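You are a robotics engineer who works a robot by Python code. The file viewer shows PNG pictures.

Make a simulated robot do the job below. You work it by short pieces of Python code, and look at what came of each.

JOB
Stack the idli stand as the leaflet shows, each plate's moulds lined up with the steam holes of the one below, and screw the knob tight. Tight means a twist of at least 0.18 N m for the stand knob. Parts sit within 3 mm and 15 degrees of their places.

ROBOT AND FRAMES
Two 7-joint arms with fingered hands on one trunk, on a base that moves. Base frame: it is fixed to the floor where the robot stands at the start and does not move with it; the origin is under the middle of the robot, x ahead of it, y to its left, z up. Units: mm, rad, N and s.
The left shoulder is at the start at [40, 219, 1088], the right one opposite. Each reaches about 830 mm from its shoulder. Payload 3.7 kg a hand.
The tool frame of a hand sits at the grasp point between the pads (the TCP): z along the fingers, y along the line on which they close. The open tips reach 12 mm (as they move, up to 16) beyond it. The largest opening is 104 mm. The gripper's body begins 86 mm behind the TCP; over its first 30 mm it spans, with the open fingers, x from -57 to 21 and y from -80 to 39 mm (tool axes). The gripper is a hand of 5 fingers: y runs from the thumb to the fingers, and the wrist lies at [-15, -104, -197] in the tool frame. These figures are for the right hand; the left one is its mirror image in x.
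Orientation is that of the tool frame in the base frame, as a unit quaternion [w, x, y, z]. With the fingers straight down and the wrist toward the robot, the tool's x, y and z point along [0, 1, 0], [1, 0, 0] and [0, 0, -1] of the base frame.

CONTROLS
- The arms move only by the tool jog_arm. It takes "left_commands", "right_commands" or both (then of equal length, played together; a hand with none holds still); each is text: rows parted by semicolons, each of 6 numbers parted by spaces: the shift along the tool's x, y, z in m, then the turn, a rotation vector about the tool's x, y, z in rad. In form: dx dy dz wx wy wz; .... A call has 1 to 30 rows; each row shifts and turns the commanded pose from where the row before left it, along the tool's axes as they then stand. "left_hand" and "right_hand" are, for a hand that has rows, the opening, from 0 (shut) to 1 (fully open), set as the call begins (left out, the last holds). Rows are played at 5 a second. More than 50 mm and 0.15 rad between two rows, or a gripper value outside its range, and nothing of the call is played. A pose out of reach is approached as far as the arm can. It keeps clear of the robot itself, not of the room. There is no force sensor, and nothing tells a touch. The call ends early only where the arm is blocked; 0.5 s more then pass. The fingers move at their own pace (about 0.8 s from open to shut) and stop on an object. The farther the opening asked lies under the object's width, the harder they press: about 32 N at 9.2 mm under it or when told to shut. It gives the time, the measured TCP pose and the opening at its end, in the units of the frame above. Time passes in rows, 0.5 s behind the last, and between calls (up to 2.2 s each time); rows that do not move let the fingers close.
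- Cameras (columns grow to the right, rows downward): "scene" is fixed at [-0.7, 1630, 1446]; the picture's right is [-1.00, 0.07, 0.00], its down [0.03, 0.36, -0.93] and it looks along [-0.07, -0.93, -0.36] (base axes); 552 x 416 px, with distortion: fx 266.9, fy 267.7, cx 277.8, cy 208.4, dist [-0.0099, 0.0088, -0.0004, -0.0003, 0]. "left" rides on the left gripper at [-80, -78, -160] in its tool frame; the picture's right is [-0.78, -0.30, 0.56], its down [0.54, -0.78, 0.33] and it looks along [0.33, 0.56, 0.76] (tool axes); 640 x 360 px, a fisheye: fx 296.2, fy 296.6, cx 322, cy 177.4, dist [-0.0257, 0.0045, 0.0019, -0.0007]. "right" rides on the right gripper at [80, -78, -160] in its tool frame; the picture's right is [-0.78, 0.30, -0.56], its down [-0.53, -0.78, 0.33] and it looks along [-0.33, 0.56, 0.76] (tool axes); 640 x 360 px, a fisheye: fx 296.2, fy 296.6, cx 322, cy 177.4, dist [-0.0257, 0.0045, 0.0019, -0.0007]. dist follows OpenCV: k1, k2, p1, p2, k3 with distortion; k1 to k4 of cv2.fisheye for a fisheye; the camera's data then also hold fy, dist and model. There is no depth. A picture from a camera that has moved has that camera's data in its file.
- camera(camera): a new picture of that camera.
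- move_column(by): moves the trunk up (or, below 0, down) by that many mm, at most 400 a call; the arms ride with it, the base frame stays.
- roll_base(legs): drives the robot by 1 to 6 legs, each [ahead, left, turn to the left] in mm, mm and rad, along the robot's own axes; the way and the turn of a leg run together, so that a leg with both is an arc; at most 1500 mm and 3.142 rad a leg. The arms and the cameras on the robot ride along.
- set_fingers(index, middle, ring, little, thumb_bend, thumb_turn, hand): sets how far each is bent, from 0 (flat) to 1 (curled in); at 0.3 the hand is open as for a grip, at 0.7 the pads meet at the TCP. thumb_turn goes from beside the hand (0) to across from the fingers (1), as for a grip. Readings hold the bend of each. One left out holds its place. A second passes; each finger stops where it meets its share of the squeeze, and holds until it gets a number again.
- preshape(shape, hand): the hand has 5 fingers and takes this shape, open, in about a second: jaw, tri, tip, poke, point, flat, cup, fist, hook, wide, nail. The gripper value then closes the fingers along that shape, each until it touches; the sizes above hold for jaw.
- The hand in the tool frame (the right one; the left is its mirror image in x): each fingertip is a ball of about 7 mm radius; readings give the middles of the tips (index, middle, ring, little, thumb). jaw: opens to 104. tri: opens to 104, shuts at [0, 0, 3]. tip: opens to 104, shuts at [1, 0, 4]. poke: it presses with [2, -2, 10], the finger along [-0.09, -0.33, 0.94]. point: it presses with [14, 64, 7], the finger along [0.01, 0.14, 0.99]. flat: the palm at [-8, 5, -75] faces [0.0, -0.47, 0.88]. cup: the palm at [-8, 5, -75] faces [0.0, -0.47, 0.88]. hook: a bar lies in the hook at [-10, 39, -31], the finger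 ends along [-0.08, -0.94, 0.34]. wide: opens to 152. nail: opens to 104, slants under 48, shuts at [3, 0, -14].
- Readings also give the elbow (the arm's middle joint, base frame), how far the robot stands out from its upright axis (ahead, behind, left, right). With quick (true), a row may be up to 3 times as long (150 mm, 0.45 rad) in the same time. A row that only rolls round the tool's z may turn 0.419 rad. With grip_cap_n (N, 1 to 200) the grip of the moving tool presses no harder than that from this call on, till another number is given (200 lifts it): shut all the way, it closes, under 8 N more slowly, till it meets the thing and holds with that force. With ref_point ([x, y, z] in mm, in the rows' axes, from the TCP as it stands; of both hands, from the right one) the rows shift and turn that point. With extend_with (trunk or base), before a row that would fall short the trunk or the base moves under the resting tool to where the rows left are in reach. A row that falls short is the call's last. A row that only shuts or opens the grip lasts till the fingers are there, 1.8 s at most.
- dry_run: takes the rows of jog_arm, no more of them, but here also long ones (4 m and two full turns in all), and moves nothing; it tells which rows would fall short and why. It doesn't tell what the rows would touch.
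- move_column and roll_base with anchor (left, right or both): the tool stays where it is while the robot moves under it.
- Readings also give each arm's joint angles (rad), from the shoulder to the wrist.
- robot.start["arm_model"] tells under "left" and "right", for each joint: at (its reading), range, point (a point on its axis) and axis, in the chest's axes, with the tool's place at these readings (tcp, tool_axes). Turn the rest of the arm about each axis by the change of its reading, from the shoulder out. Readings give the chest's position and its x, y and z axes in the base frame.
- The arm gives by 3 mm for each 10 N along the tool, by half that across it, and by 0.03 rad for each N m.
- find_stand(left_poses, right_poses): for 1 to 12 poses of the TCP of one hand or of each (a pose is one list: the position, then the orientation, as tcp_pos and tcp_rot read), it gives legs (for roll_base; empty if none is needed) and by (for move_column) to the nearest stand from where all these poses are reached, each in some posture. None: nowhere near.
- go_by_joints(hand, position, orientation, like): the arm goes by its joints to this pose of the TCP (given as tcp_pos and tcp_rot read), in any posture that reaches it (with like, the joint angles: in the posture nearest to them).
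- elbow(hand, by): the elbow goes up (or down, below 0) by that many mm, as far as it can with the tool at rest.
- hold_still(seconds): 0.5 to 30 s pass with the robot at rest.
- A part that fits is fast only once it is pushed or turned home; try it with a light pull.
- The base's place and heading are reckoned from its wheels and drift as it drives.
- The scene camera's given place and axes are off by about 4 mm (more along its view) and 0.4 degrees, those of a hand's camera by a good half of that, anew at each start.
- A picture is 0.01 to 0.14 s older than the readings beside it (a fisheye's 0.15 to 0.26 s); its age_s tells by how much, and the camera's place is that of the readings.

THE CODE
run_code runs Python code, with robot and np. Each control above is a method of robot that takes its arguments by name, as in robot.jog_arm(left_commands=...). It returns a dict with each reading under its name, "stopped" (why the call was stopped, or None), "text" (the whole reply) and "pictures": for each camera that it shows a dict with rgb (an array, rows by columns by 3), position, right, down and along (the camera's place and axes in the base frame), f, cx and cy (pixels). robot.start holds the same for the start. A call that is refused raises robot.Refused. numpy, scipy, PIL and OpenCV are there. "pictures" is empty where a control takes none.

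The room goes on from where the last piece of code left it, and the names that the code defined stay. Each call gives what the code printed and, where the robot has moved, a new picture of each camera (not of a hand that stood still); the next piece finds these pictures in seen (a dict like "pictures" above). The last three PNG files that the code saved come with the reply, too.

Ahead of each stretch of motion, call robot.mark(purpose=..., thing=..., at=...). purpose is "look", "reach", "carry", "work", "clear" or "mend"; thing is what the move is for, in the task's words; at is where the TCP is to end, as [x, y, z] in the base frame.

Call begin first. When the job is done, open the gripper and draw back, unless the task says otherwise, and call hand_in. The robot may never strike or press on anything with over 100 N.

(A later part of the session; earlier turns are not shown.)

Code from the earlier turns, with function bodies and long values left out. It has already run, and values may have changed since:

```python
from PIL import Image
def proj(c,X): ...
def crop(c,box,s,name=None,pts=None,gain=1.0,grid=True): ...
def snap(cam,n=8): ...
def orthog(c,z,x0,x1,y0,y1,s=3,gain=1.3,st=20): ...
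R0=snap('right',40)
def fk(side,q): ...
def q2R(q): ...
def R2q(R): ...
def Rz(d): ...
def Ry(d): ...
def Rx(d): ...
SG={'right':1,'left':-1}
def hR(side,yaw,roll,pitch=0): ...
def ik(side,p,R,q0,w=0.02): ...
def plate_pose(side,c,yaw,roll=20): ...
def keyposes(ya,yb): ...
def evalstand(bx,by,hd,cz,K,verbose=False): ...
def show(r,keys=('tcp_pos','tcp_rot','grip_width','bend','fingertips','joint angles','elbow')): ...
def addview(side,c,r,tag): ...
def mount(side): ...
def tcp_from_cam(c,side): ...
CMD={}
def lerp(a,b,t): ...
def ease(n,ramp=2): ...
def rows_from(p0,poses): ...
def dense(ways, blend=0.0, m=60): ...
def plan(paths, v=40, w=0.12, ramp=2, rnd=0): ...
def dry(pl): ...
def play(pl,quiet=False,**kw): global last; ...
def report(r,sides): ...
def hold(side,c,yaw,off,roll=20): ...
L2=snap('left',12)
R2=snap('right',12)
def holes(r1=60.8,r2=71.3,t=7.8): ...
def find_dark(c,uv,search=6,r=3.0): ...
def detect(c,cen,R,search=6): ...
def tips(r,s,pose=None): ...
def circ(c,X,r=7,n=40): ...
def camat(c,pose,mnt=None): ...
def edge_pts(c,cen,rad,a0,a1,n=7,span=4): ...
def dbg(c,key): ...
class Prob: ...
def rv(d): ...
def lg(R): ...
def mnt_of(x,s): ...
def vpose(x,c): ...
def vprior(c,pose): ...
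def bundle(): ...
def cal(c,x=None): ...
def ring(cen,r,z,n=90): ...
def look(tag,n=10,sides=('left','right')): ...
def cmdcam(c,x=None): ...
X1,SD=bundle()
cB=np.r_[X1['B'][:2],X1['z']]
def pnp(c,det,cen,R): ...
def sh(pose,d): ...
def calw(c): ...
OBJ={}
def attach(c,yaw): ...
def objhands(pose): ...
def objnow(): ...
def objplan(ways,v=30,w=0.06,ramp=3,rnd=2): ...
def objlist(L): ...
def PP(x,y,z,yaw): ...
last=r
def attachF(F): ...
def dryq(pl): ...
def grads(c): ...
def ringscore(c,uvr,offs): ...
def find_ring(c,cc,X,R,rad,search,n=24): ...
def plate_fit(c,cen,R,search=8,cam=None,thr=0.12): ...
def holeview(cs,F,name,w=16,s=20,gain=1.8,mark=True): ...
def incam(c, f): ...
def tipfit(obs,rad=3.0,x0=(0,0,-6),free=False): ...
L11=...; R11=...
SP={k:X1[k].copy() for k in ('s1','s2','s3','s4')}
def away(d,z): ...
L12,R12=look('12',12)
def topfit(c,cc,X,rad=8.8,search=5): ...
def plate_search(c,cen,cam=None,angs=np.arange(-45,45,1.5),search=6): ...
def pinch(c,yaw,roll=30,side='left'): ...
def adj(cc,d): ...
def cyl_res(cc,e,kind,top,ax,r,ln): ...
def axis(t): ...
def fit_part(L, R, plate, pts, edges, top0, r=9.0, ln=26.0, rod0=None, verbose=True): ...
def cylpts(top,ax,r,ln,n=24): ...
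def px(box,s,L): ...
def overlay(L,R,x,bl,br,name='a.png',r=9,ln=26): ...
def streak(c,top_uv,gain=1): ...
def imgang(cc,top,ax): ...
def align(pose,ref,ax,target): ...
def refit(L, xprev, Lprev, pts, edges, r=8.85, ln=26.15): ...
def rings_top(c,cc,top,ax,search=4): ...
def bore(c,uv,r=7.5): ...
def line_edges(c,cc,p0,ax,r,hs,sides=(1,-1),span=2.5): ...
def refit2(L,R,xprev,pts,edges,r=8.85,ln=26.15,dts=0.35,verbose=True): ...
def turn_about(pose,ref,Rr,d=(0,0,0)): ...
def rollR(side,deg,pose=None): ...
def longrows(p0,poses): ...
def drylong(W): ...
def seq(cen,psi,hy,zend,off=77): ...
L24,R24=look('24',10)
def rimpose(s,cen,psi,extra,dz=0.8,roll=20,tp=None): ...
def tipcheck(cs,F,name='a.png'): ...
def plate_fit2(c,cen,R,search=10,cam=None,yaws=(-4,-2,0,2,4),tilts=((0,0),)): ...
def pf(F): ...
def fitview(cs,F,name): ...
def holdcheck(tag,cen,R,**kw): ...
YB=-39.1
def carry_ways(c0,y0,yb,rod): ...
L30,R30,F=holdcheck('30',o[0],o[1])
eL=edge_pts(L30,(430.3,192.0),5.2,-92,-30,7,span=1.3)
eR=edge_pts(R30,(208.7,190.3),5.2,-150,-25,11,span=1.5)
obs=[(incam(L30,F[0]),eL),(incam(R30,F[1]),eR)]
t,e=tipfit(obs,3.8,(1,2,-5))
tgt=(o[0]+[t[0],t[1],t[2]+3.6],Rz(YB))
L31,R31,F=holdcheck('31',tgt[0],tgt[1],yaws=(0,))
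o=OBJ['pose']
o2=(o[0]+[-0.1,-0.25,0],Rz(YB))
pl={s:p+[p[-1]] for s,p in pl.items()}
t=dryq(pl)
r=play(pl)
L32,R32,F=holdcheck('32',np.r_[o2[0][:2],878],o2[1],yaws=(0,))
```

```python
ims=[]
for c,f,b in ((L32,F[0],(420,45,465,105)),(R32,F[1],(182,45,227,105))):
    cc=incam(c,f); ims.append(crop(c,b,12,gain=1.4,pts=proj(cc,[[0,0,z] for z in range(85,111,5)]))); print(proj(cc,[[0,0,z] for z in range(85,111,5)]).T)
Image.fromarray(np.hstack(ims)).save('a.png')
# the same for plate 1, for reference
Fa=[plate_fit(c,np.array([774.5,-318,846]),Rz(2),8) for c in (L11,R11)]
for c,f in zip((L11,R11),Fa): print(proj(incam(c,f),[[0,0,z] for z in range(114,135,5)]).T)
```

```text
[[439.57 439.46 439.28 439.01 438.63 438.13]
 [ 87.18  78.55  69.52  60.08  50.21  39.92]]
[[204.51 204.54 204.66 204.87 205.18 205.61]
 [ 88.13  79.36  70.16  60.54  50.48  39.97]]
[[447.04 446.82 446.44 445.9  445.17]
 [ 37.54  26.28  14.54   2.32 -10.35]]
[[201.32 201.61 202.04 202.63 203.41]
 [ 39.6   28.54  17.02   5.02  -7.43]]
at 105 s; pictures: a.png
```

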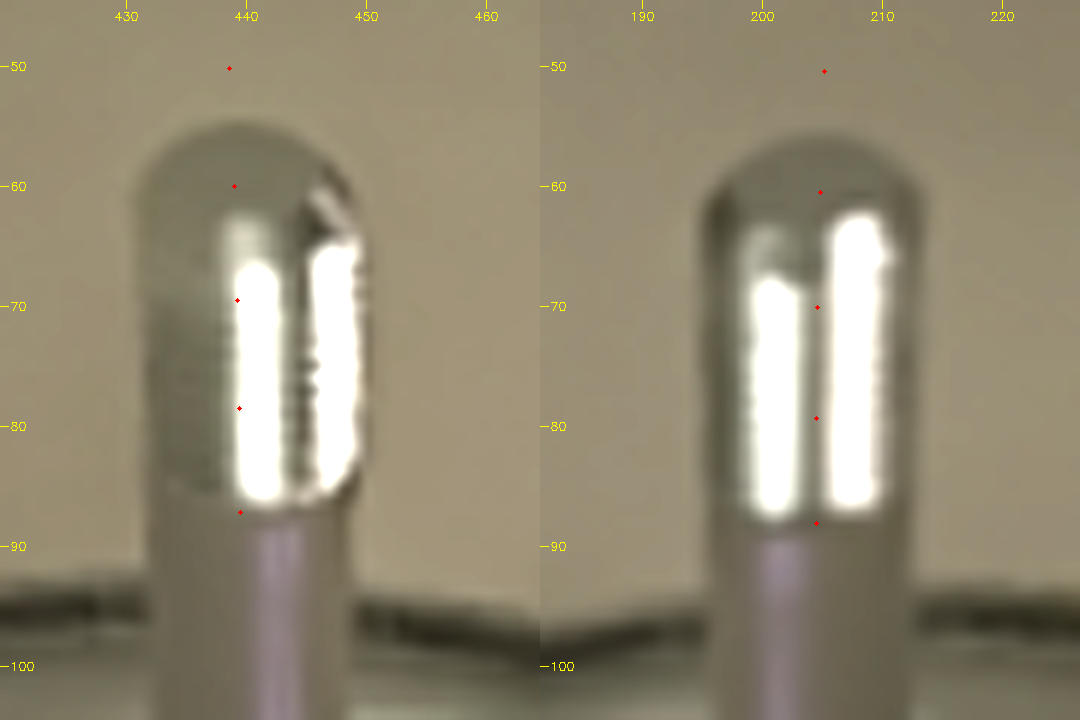

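```python
def shifted(c,d): cc=cmdcam(c); cc['position']=cc['position']+np.array(d,float); return cc
# bring each view into the common frame by the plate it saw
cR24=shifted(R24,cB-np.array([831.4,228.8,851.0])); cL12=shifted(L12,[0,1.9,1.2]); cL24=shifted(L24,cB-np.array([831.6,231.27,848.92]))
ims=[orthog(c,839,610,720,170,330,4,gain=2.2,st=10) for c in (cR24,cL12)]
ims2=[orthog(c,839,595,705,-70,130,3,gain=2.0,st=10) for c in (cal(R2),cL12)]
Image.fromarray(np.hstack(ims)).save('a.png'); Image.fromarray(np.vstack([np.hstack(ims2),np.hstack([orthog(c,839,595,705,-70,130,3,gain=2.0,st=10) for c in (cal(L2),calw(R0))])])).save('b.png')
print(cR24['position'],cL12['position'],cal(R2)['position'],cal(L2)['position'])
```

```text
[ 755.64  163.   1053.7 ] [ 609.18  218.03 1058.75] [ 717.06  -17.   1080.79] [ 727.87  105.37 1082.47]
at 105 s; pictures: a.png, b.png
```

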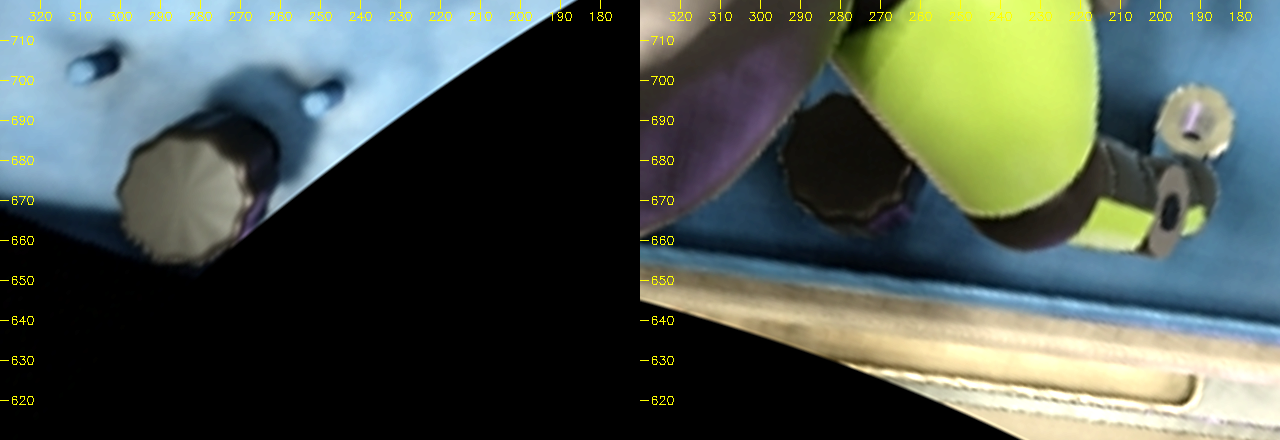

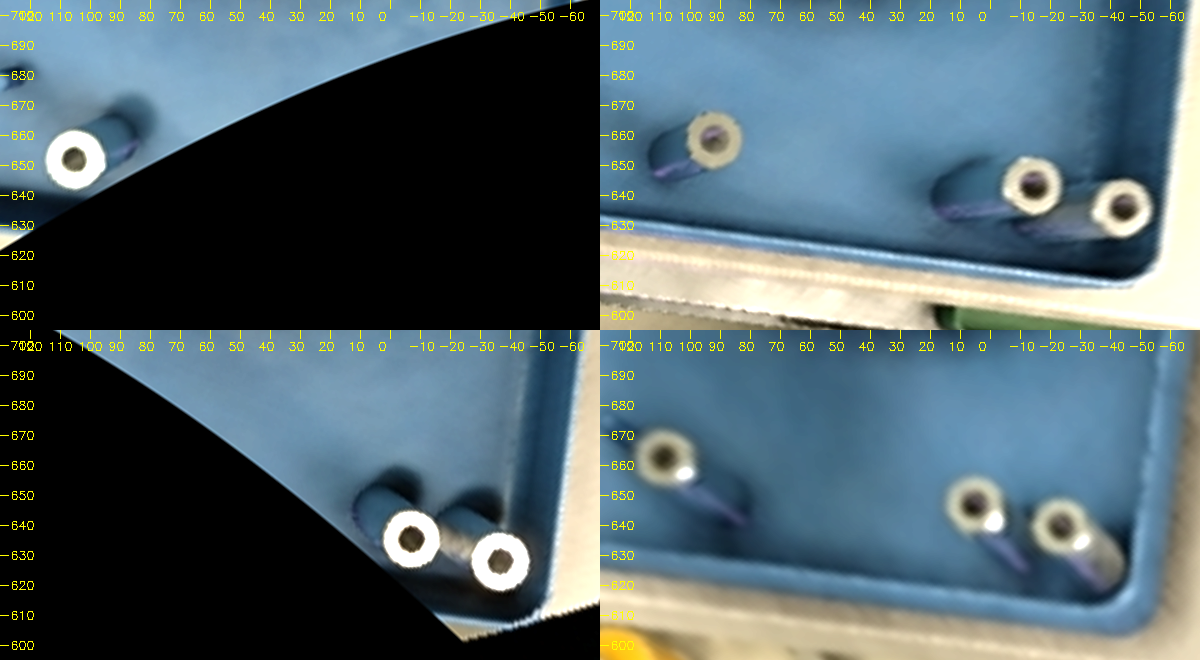

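```python
def pinch(c,yaw,roll=30,side='left'):
    R=hR(side,yaw,roll); return np.array(c,float)-R@np.array([-0.3,-0.7,3.2]),R
ROD=np.array([776.3,-305,979.5])
for pos,yaw,roll in (((785,-432,930),-20,30),((775,-432,930),-20,30),((770,-430,935),-24,32)):
    cc=camat(R11,(np.array(pos,float),hR('right',yaw,roll)),mnt_of(X1,'right')); print(pos,cc['position'],proj(cc,[ROD,ROD+[0,0,30],ROD-[0,0,100],ROD+[0,22,36]]).round().tolist())
OBS=(np.array([775,-432,930.]),hR('right',-20,30))
def release_rows(hy):
    ey=Rz(hy)@np.array([0,1.,0])
    return [{s:sh(CMD[s],-SG[s]*ey*d+[0,0,z]) for s in SG} for d,z in ((2,-1.5),(6,-2.5),(12,-2),(18,3),(21,14))]
aw=release_rows(-35); rel={s:[a[s] for a in aw] for s in SG}
keep=dict(CMD); CMD.update(aw[-1])
YS=-45
pl2=plan({'left':[(np.array([800,-170,930.]),hR('left',-38,24)),pinch(SP['s3']+[25,-45,50],YS),pinch(SP['s3']+[0,0,14],YS)],'right':[lerp(aw[-1]['right'],OBS,0.5),OBS,OBS]},v=42,ramp=2,rnd=1)
CMD.update(keep); pl2={s:p+[p[-1]] for s,p in pl2.items()}
t=dryq({s:rel[s]+pl2[s] for s in SG}); print(len(pl2['left']),t)
assert t.startswith('every')
robot.mark(purpose='clear',thing='idli plate',at=rel['left'][-1][0].round().tolist())
r=play(rel); show(r,('grip_width','bend'))
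robot.mark(purpose='reach',thing='spacer',at=pinch(SP['s3']+[0,0,-5],YS)[0].round().tolist())
r=play(pl2,left_hand=0.25,right_hand=1.0,grip_cap_n=200); show(r,('grip_width','bend','fingertips'))
L33,R33=look('33',10)
f=plate_fit2(R33,np.array([776.3,-305,879]),Rz(-39)); pf([f])
cc=cmdcam(L33); X,uv,s=topfit(L33,cc,SP['s3']-[0,0,1.2],search=7); print(X,uv,s)
u,v=uv
crop(L33,(int(u)-55,int(v)-60,int(u)+65,int(v)+60),8,'a.png',gain=1.8,pts=proj(cc,np.vstack([ring(X,9,X[2],24),tips(r,'left')[[0,4]]])));
```

```text
(785, -432, 930) [ 707.81 -414.39 1106.87] [[101.0, 199.0], [74.0, 168.0], [162.0, 258.0], [42.0, 161.0]]
(775, -432, 930) [ 697.81 -414.39 1106.87] [[106.0, 184.0], [81.0, 152.0], [163.0, 247.0], [50.0, 146.0]]
(770, -430, 935) [ 691.71 -412.68 1111.42] [[112.0, 197.0], [87.0, 167.0], [170.0, 256.0], [55.0, 164.0]]
13 every row is in reach
right cmd [ 722.69 -386.18  891.78] read-cmd [ 0.51 -2.72  0.32] w 92.5 q [1.119, 1.302, -1.473, 1.934, -2.527, 0.815, -1.497]
left cmd [ 834.   -225.16  890.59] read-cmd [-0.6  -3.14  2.51] w 95.4 q [1.319, -0.103, -1.557, 0.784, 1.365, -0.644, 0.503]
clock 107.6 chest [258.9, 13.2, 1194.6]
stopped None clock 107.6
  left grip_width 95.4
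  left bend [0.34, 0.93, 0.95, 0.97, 0.33, 0.97]
  right grip_width 92.5
  right bend [0.34, 0.93, 0.95, 0.96, 0.33, 0.98]
  base [253.7, 15.7, -0.123] chest [258.9, 13.2, 1194.6]
left cmd [657.28 100.06 867.75] read-cmd [ 0.32 -2.46  0.35] w 27.5 q [1.089, 1.086, -1.536, 1.95, 1.67, -0.562, 0.122]
right cmd [ 775. -432.  930.] read-cmd [ 0.1 -1.6  1.4] w 98.9 q [1.227, 1.244, -1.442, 1.461, -1.478, 0.562, -2.627]
clock 111.4 chest [257.1, 15.5, 1195.3]
stopped None clock 111.4
  left grip_width 27.5
  left bend [0.6, 0.93, 0.95, 0.96, 0.59, 1.0]
  left fingertips [[-0.3, 18.4, 3.9], [9.3, -3.8, -47.3], [25.2, -6.9, -54.9], [35.4, -7.8, -61.7], [-0.6, -20.6, 2.9]]
  right grip_width 98.9
  right bend [0.3, 0.93, 0.95, 0.96, 0.33, 0.97]
  right fingertips [[-0.8, 58.0, 2.6], [-9.3, -3.6, -47.3], [-25.3, -6.9, -55.6], [-36.0, -7.4, -61.8], [0.4, -59.6, 2.5]]
  base [253.7, 15.7, -0.123] chest [257.1, 15.5, 1195.3]
[ 776.39 -306.67  879.69] [  0.39   0.22 -38.36] 0.08 [0, 1, 2, 6, 7, 8, 9, 10, 11]
[656.45 100.94 849.93] [330.3  241.28] 0.30280685344549085
at 111 s; pictures: scene, right, left, a.png
```

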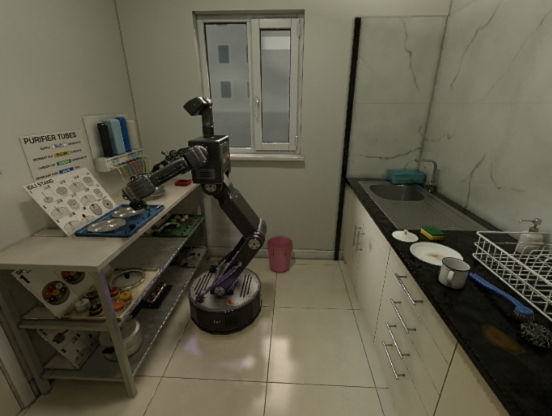

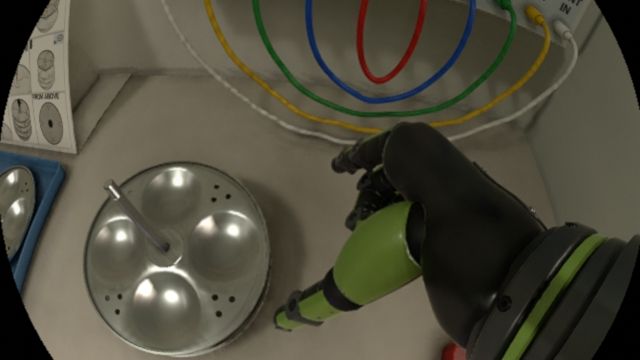

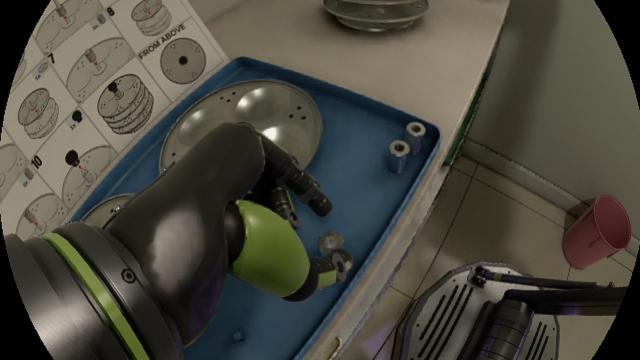

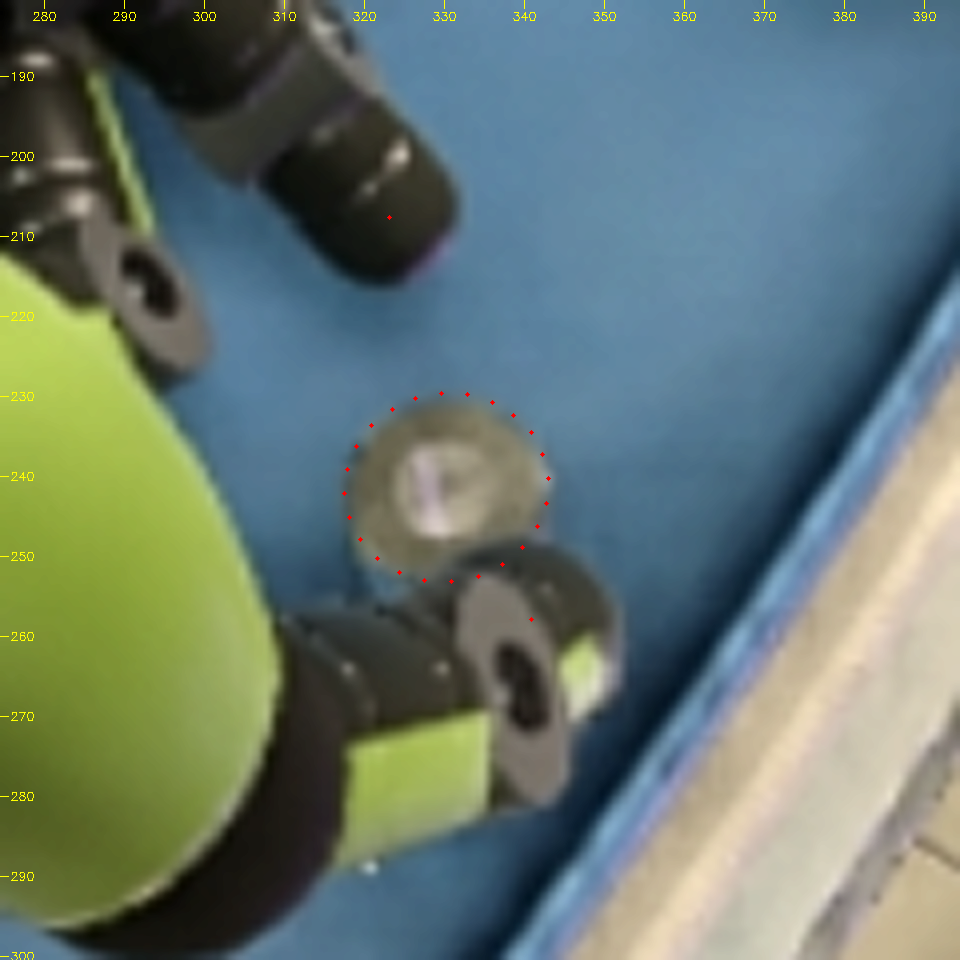

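```python
g=np.r_[X[:2],844.3]; T=pinch(g,YS)
r=play({'left':[sh(T,[0,0,z]) for z in (15,8,3,0,0,0)]})
def centred(tag,X0,name='a.png',rad=8.8,search=5):
    L,=look(tag,10,('left',)); cc=cmdcam(L); X,uv,s=topfit(L,cc,X0,rad,search)
    tp=tips(last,'left')[[0,4]]; a=CMD['left'][1][:,1]; n=np.cross([0,0,1.],a); m=CMD['left'][0]+CMD['left'][1]@np.array([-0.3,-0.7,3.2])
    print('top',X,uv,round(s,2),'along %.2f across(+ to palm) %.2f'%((X-m)@a,(X-m)@n),'tips mid',tp.mean(0)-m)
    u,v=uv; crop(L,(int(u)-40,int(v)-40,int(u)+40,int(v)+45),11,name,gain=1.8,pts=proj(cc,np.vstack([ring(X,9,X[2],24),np.r_[X[:2],m[2]],tp]))); return L,X
L34,X=centred('34',X)
```

```text
left cmd [658.26 101.76 846.92] read-cmd [0.24 0.04 2.08] w 27.5 q [1.044, 1.068, -1.536, 1.901, 1.696, -0.538, 0.054]
clock 112.7 chest [257.2, 15.5, 1195.3]
top [654.92  99.36 849.93] [333.77 226.83] 0.6 along 0.03 across(+ to palm) -2.20 tips mid [-0.45  0.12 -0.1 ]
at 113 s; pictures: scene, left, a.png
```

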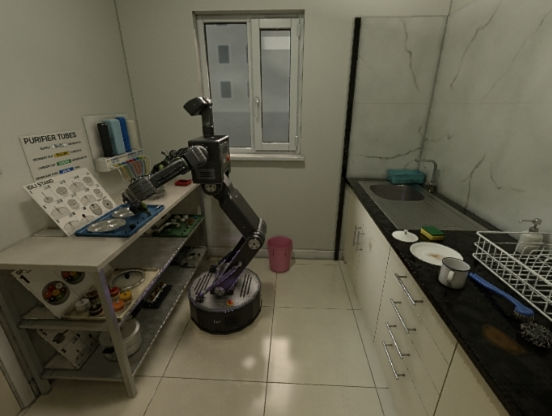

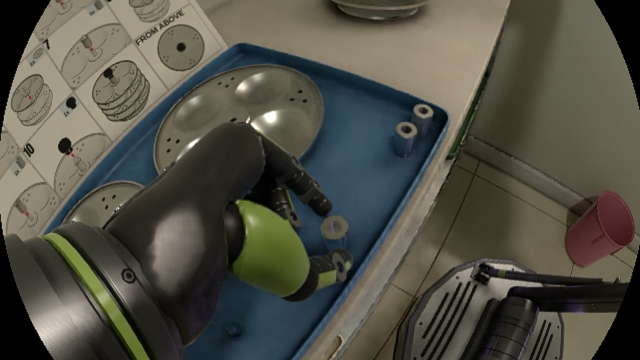

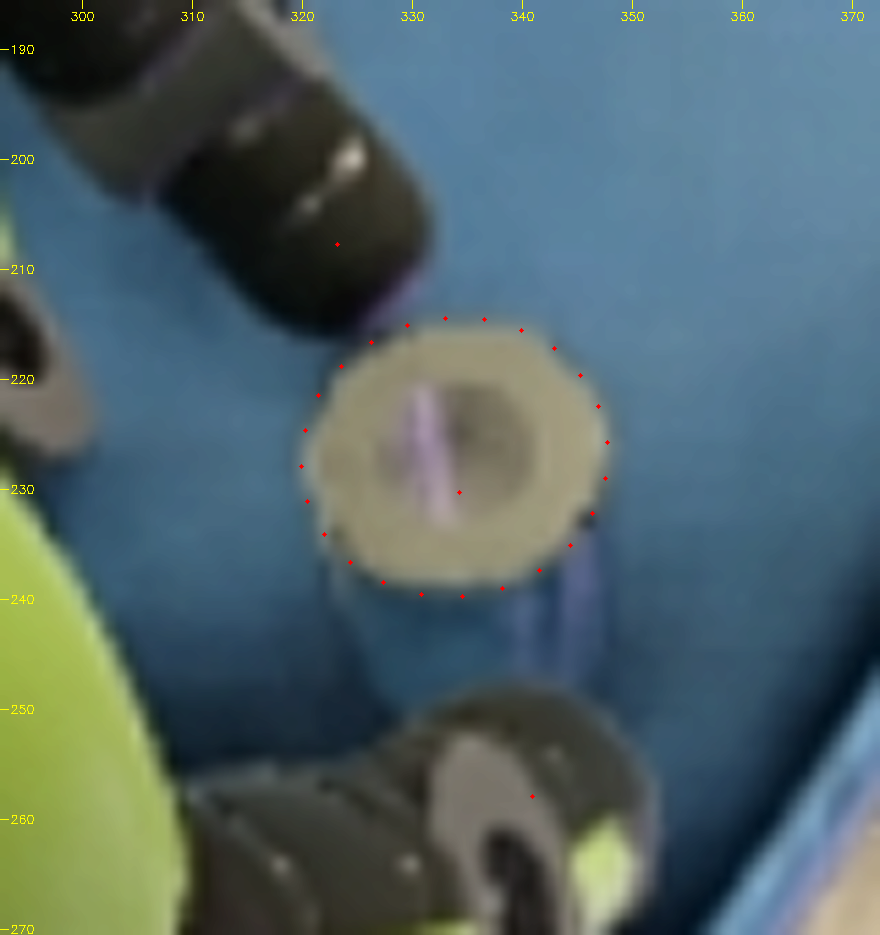

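```python
def recentre(X,want=0.1,dz=0):
    a=CMD['left'][1][:,1]; n=np.cross([0,0,1.],a); m=CMD['left'][0]+CMD['left'][1]@np.array([-0.3,-0.7,3.2])
    T=sh(CMD['left'],a*((X-m)@a)+n*((X-m)@n-want)+[0,0,dz]); return play({'left':[T]*4})
r=recentre(X); L35,X=centred('35',X)
```

```text
left cmd [656.66 100.11 846.92] read-cmd [ 0.64 -0.21  1.68] w 27.5 q [1.044, 1.07, -1.539, 1.909, 1.681, -0.532, 0.07]
clock 113.6 chest [257.2, 15.5, 1195.3]
top [655.4   99.3  849.93] [329.79 227.6 ] 0.59 along 0.39 across(+ to palm) 0.39 tips mid [-0.45  0.12 -0.1 ]
at 114 s; pictures: scene, a.png
```

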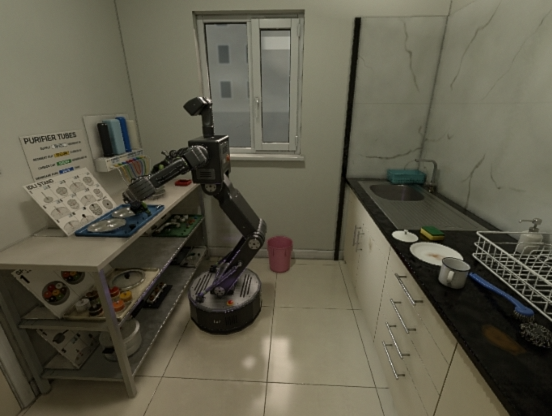

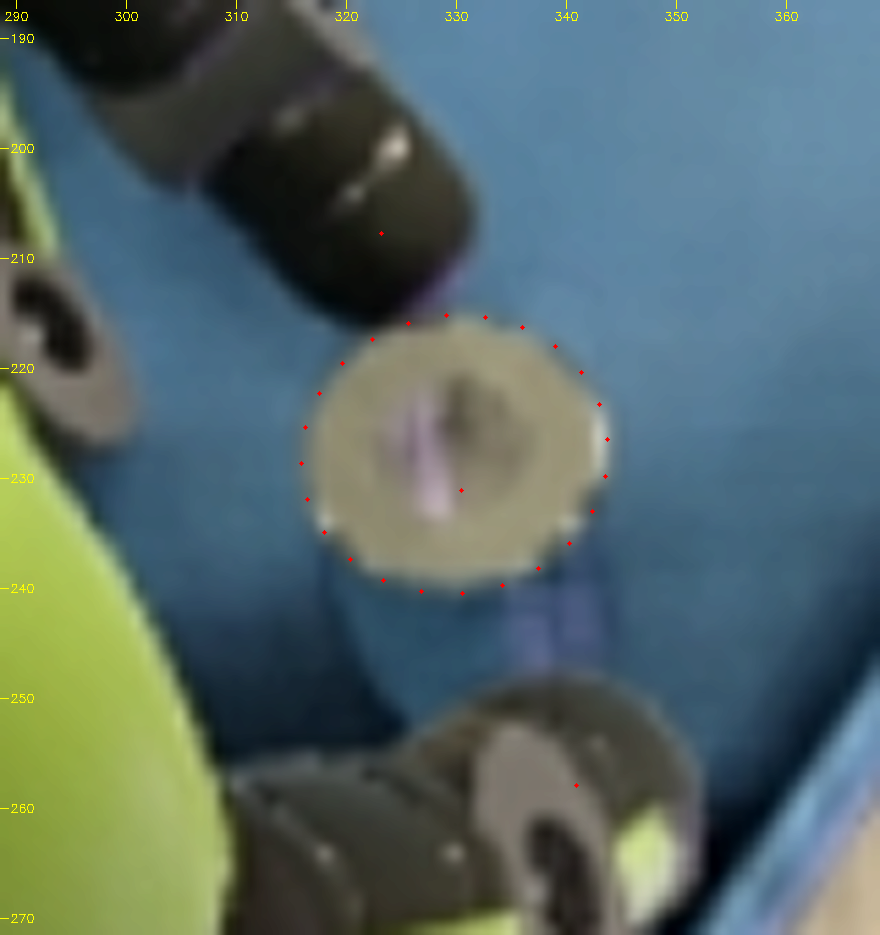

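```python
r=play({'left':[CMD['left']]},left_hand=0.0,grip_cap_n=5); show(r,('grip_width','bend','fingertips'))
L36,X=centred('36',X); print(streak(L35,(329.8,227.6))[0],streak(L36,proj(cmdcam(L36),X)[0])[0])
```

```text
left cmd [656.66 100.11 846.92] read-cmd [ 0.64 -0.21  1.68] w 14.7 q [1.044, 1.07, -1.539, 1.909, 1.681, -0.532, 0.07]
clock 114.7 chest [257.2, 15.5, 1195.3]
stopped None clock 114.7
  left grip_width 14.7
  left bend [0.65, 0.94, 0.96, 0.97, 0.63, 1.0]
  left fingertips [[-0.8, 12.2, 3.6], [9.3, -3.7, -47.7], [25.0, -6.4, -57.3], [36.1, -7.6, -62.7], [0.1, -16.3, 3.3]]
  right grip_width 98.9
  right bend [0.3, 0.93, 0.95, 0.96, 0.33, 0.97]
  right fingertips [[-0.8, 58.0, 2.6], [-9.3, -3.6, -47.3], [-25.3, -6.9, -55.6], [-36.0, -7.4, -61.8], [0.4, -59.6, 2.5]]
  base [253.7, 15.7, -0.123] chest [257.2, 15.5, 1195.3]
top [654.46  99.92 849.93] [330.66 228.96] 0.61 along -0.72 across(+ to palm) 0.16 tips mid [-1.07  0.84 -0.19]
10.577455737453853 7.2030432517796985
at 115 s; pictures: scene, left, a.png
```

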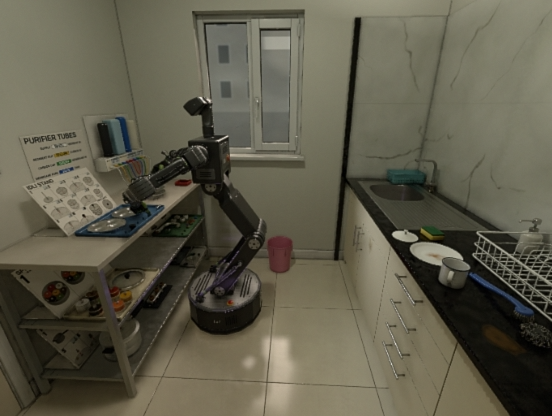

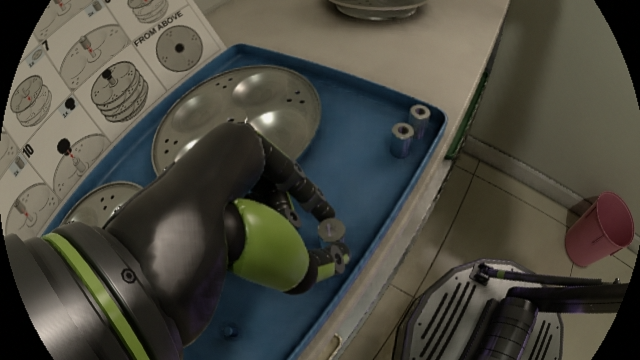

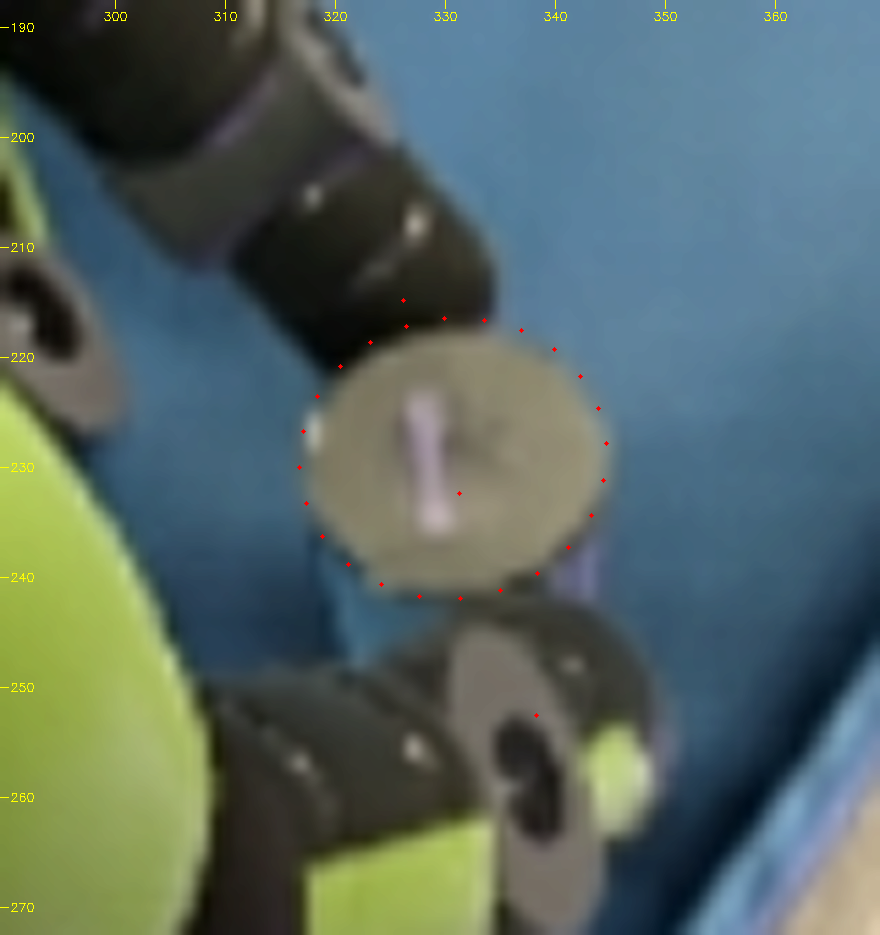

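```python
robot.mark(purpose='carry',thing='spacer',at=[777,-303,905])
p0=CMD['left']
r=play({'left':[sh(p0,[0,0,z]) for z in (3,9,17,27,36,40)]}); show(r,('grip_width','fingertips'))
L37,X=centred('37',X+[0,0,40]); print(streak(L37,proj(cmdcam(L37),X)[0])[0])
```

```text
left cmd [656.66 100.11 886.92] read-cmd [0.84 0.59 0.58] w 13.5 q [1.126, 1.107, -1.529, 1.977, 1.686, -0.593, 0.143]
clock 116.3 chest [258.9, 17.3, 1196.3]
stopped None clock 116.3
  left grip_width 13.5
  left fingertips [[-0.8, 12.2, 3.6], [7.1, -2.5, -56.9], [25.3, -5.6, -62.8], [36.5, -6.5, -69.0], [-0.4, -14.4, 3.4]]
  right grip_width 98.9
  right fingertips [[-0.8, 58.0, 2.6], [-9.3, -3.6, -47.3], [-25.3, -6.9, -55.6], [-36.0, -7.4, -61.8], [0.4, -59.6, 2.5]]
  base [253.7, 15.7, -0.123] chest [258.9, 17.3, 1196.3]
top [654.67  99.67 889.93] [330.53 228.52] 0.5 along -0.40 across(+ to palm) 0.14 tips mid [-0.57 -0.01 -0.11]
8.297718447339971
at 116 s; pictures: scene, left, a.png
```

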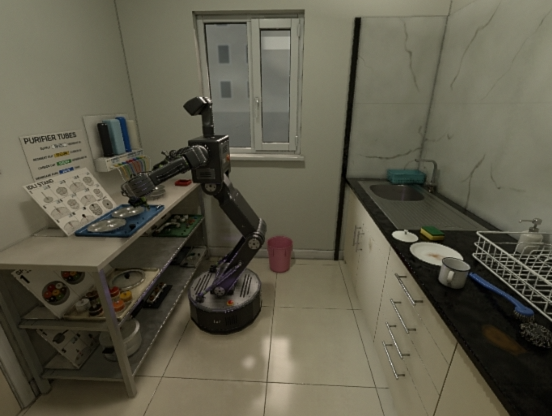

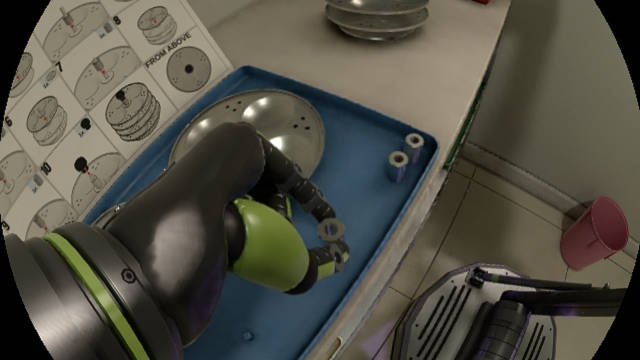

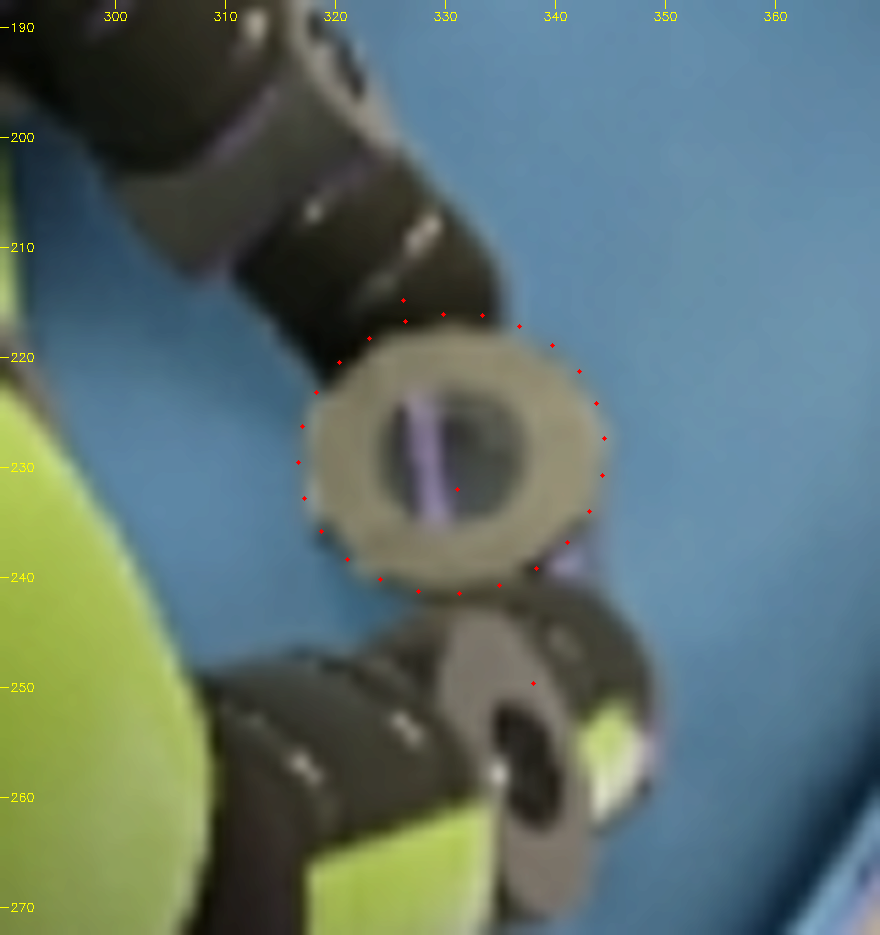

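```python
YR=-14
W=[pinch([690,30,960],-38),pinch([768,-225,1007],YR-2),pinch([776,-283,1006],YR)]
pl=plan({'left':W},v=44,ramp=3,rnd=2); pl['left']+=[pl['left'][-1]]*2; t=dryq(pl); print(len(pl['left']),t); assert t.startswith('every')
r=play(pl); show(r,('grip_width','fingertips'))
L38,R38=look('38',16)
crop(R38,(25,115,145,245),9,'a.png',gain=1.8)
crop(L38,(300,195,410,305),10,'b.png',gain=1.8);
```

```text
15 every row is in reach
left cmd [ 777.13 -281.36 1008.62] read-cmd [ 0.37 -0.84  3.48] w 13.5 q [1.484, -0.106, -1.522, 1.162, 0.965, -0.916, 1.484]
clock 119.6 chest [258.8, 14.3, 1197.3]
stopped None clock 119.6
  left grip_width 13.5
  left fingertips [[-0.8, 12.2, 3.6], [7.1, -2.5, -56.9], [25.3, -5.6, -62.8], [36.5, -6.5, -69.0], [-0.4, -14.4, 3.4]]
  right grip_width 98.9
  right fingertips [[-0.8, 58.0, 2.6], [-9.3, -3.6, -47.3], [-25.3, -6.9, -55.6], [-36.0, -7.4, -61.8], [0.4, -59.6, 2.5]]
  base [253.7, 15.7, -0.123] chest [258.8, 14.3, 1197.3]
at 120 s; pictures: scene, left, a.png, b.png
```

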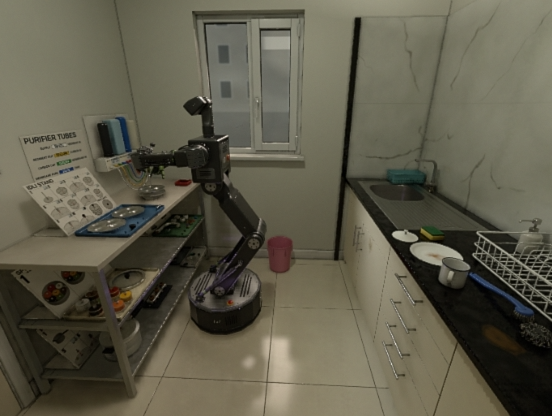

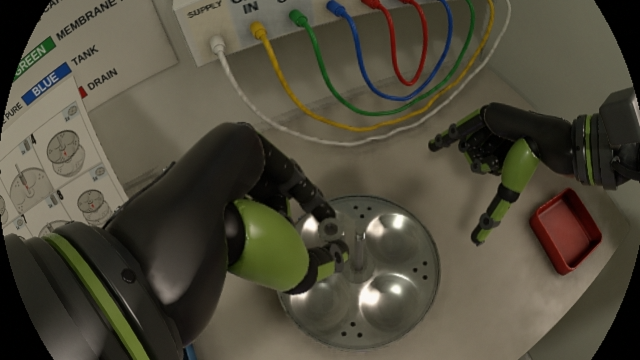

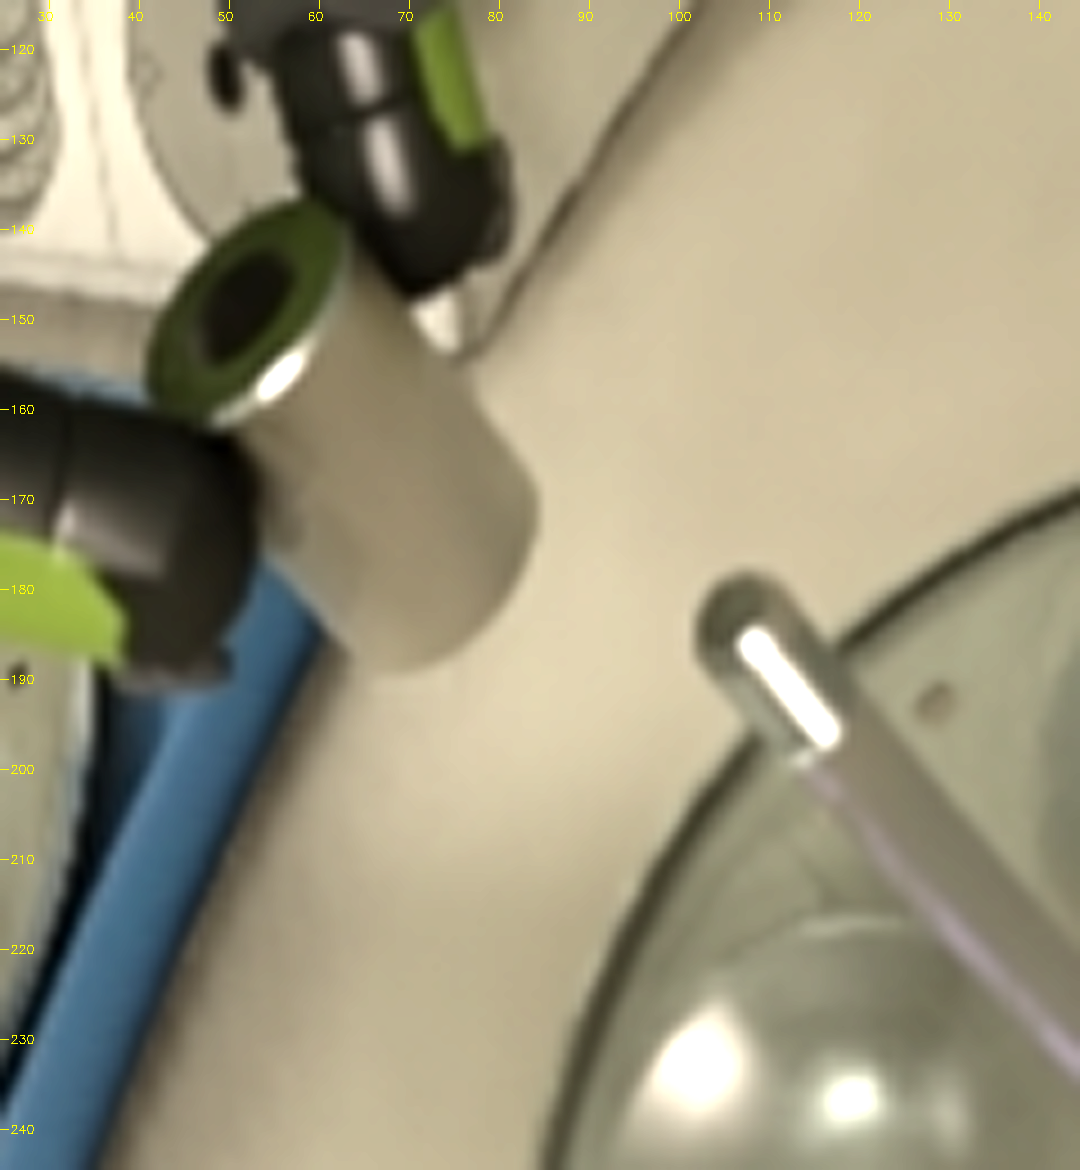

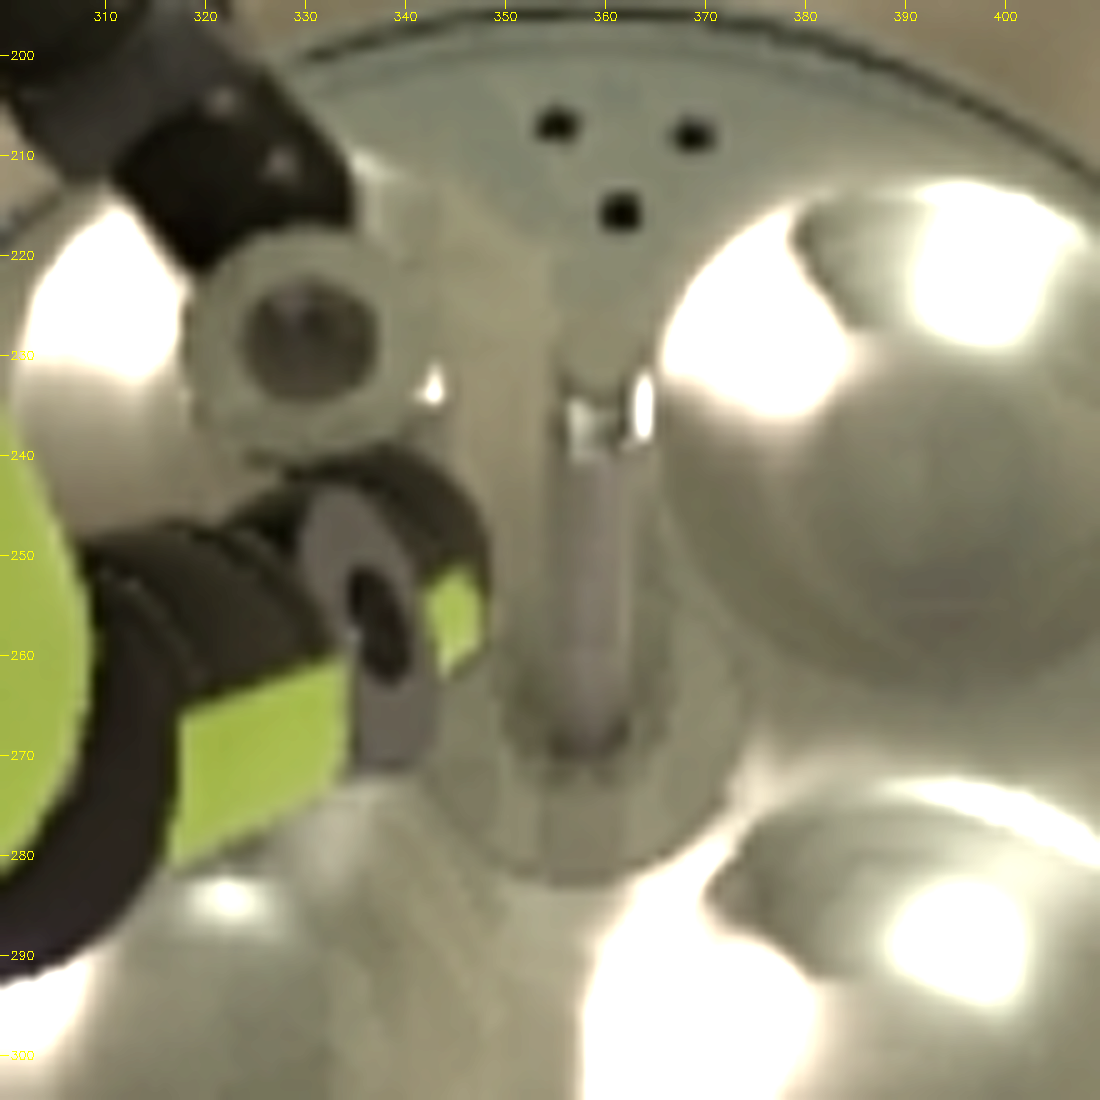

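```python
b=(25,115)
edges=[('right','side',px(b,9,[(425,328),(450,362),(485,415),(515,455),(285,580),(320,622)])),('right','bot',px(b,9,[(540,510),(530,560),(495,620),(450,660),(405,676),(365,665)])),
       ('right','rod',line_edges(R38,cmdcam(R38),np.array([776.4,-306.7,980]),np.array([0,0,1.]),4,(-5,-7,-9,-16,-20,-25)))]
pts=[('left','top',(330.5,228.7)),('right','top',(51.7,148.6)),('left','rod',(359.9,230.3)),('right','rod',(106.4,182.8))]
x38=fit_part(L38,R38,(np.array([776.4,-306,878.5]),-38.4),pts,edges,np.array([776,-283,1012.]),r=8.85,ln=26.15)
overlay(L38,R38,x38,(300,195,385,285),(30,120,130,210))
```

```text
left top [0.02 0.03]
right top [-0.01 -0.02]
left rod [-0.13 -0.24]
right rod [-0.07  0.19]
right side [ 0.01  0.1  -0.04  0.03  0.12  0.17]
right bot [ 0.04 -0.03 -0.    0.04 -0.01 -0.15]
right rod [-0.35  0.16 -0.48  1.56 -0.24 -1.99 -0.32  0.12 -0.33 -2.12]
dr [ 0.16  0.24 -1.8  -0.28  0.15  0.11] [0.89 1.16 0.7  0.25 0.2  0.24]
dl [-0.   -0.    0.   -0.05  0.02 -0.07] [0.   0.   0.   0.18 0.18 0.23]
pl [ 775.71 -306.6   877.82  -38.27] [0.96 1.02 0.53 0.24]
pt [0.31 0.08] [0.27 0.22]
rod [ 775.68 -306.63  978.42] [0.79 0.85 0.58]
top [ 775.8  -283.08 1010.77] [0.66 0.69 0.56]
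tilt [ 1.52 -0.67] [1.25 1.96]
ln [26.12] [0.46]
r [8.92] [0.11]
bottom [ 775.1  -282.78  984.66] rod-bottom [  0.57 -23.86  -6.23] tilt [ 1.52 -0.67]
at 120 s; pictures: a.png
```

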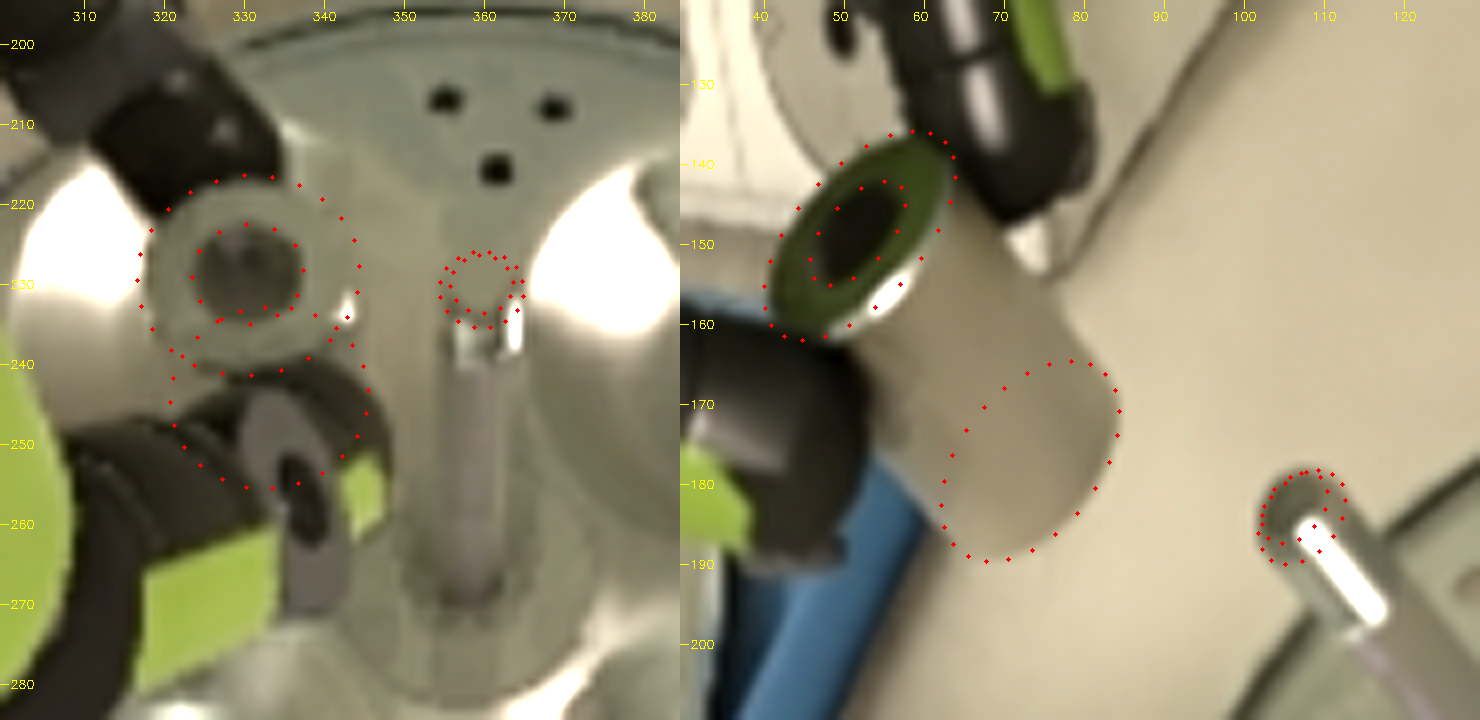

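```python
A_=align(CMD['left'],x38['bot'],axis(x38['tilt']*0.8),x38['rod']+[0,0,2.5])
pl=plan({'left':[sh(A_,[0,5,2]),A_]},v=10,ramp=2,rnd=1); pl['left']+=[A_]*2
r=play(pl)
def track(tag,xp,pred,ltop,dts=0.35):
    L,R=look(tag,12)
    pr_=proj(xp['C']['right'],pred)[0]; uv=bore(R,pr_)+[0,0.15]; print('pred',pr_,'seen',uv)
    x=refit2(L,R,xp,[('left','top',ltop),('right','top',uv)],[],verbose=False,dts=dts)
    u,v=uv; overlay(L,R,x,(295,205,380,295),(int(u)-25,int(v)-25,int(u)+65,int(v)+65)); return L,R,x
L39,R39,x39=track('39',x38,x38['rod']+[0,0,28.6],(330.5,228.7))
```

```text
left cmd [ 777.19 -305.   1004.91] read-cmd [0.31 0.2  4.59] w 13.5 q [1.473, -0.185, -1.518, 1.061, 0.948, -0.892, 1.466]
clock 121.4 chest [258.7, 13.9, 1197.3]
pred [ 82.99 152.29] seen [ 82.34 151.79]
{'left': 9, 'right': 10} dl [ 0.4  -0.1   1.32  0.05  0.33  0.11] dr [ 0.05  0.13  0.26 -0.   -0.02 -0.  ] dt [ 0.15 -0.05  0.04]
rod-bottom [ 0.53 -0.17 -3.37] tilt [ 0.63 -0.18]
at 121 s; pictures: scene, left, a.png
```

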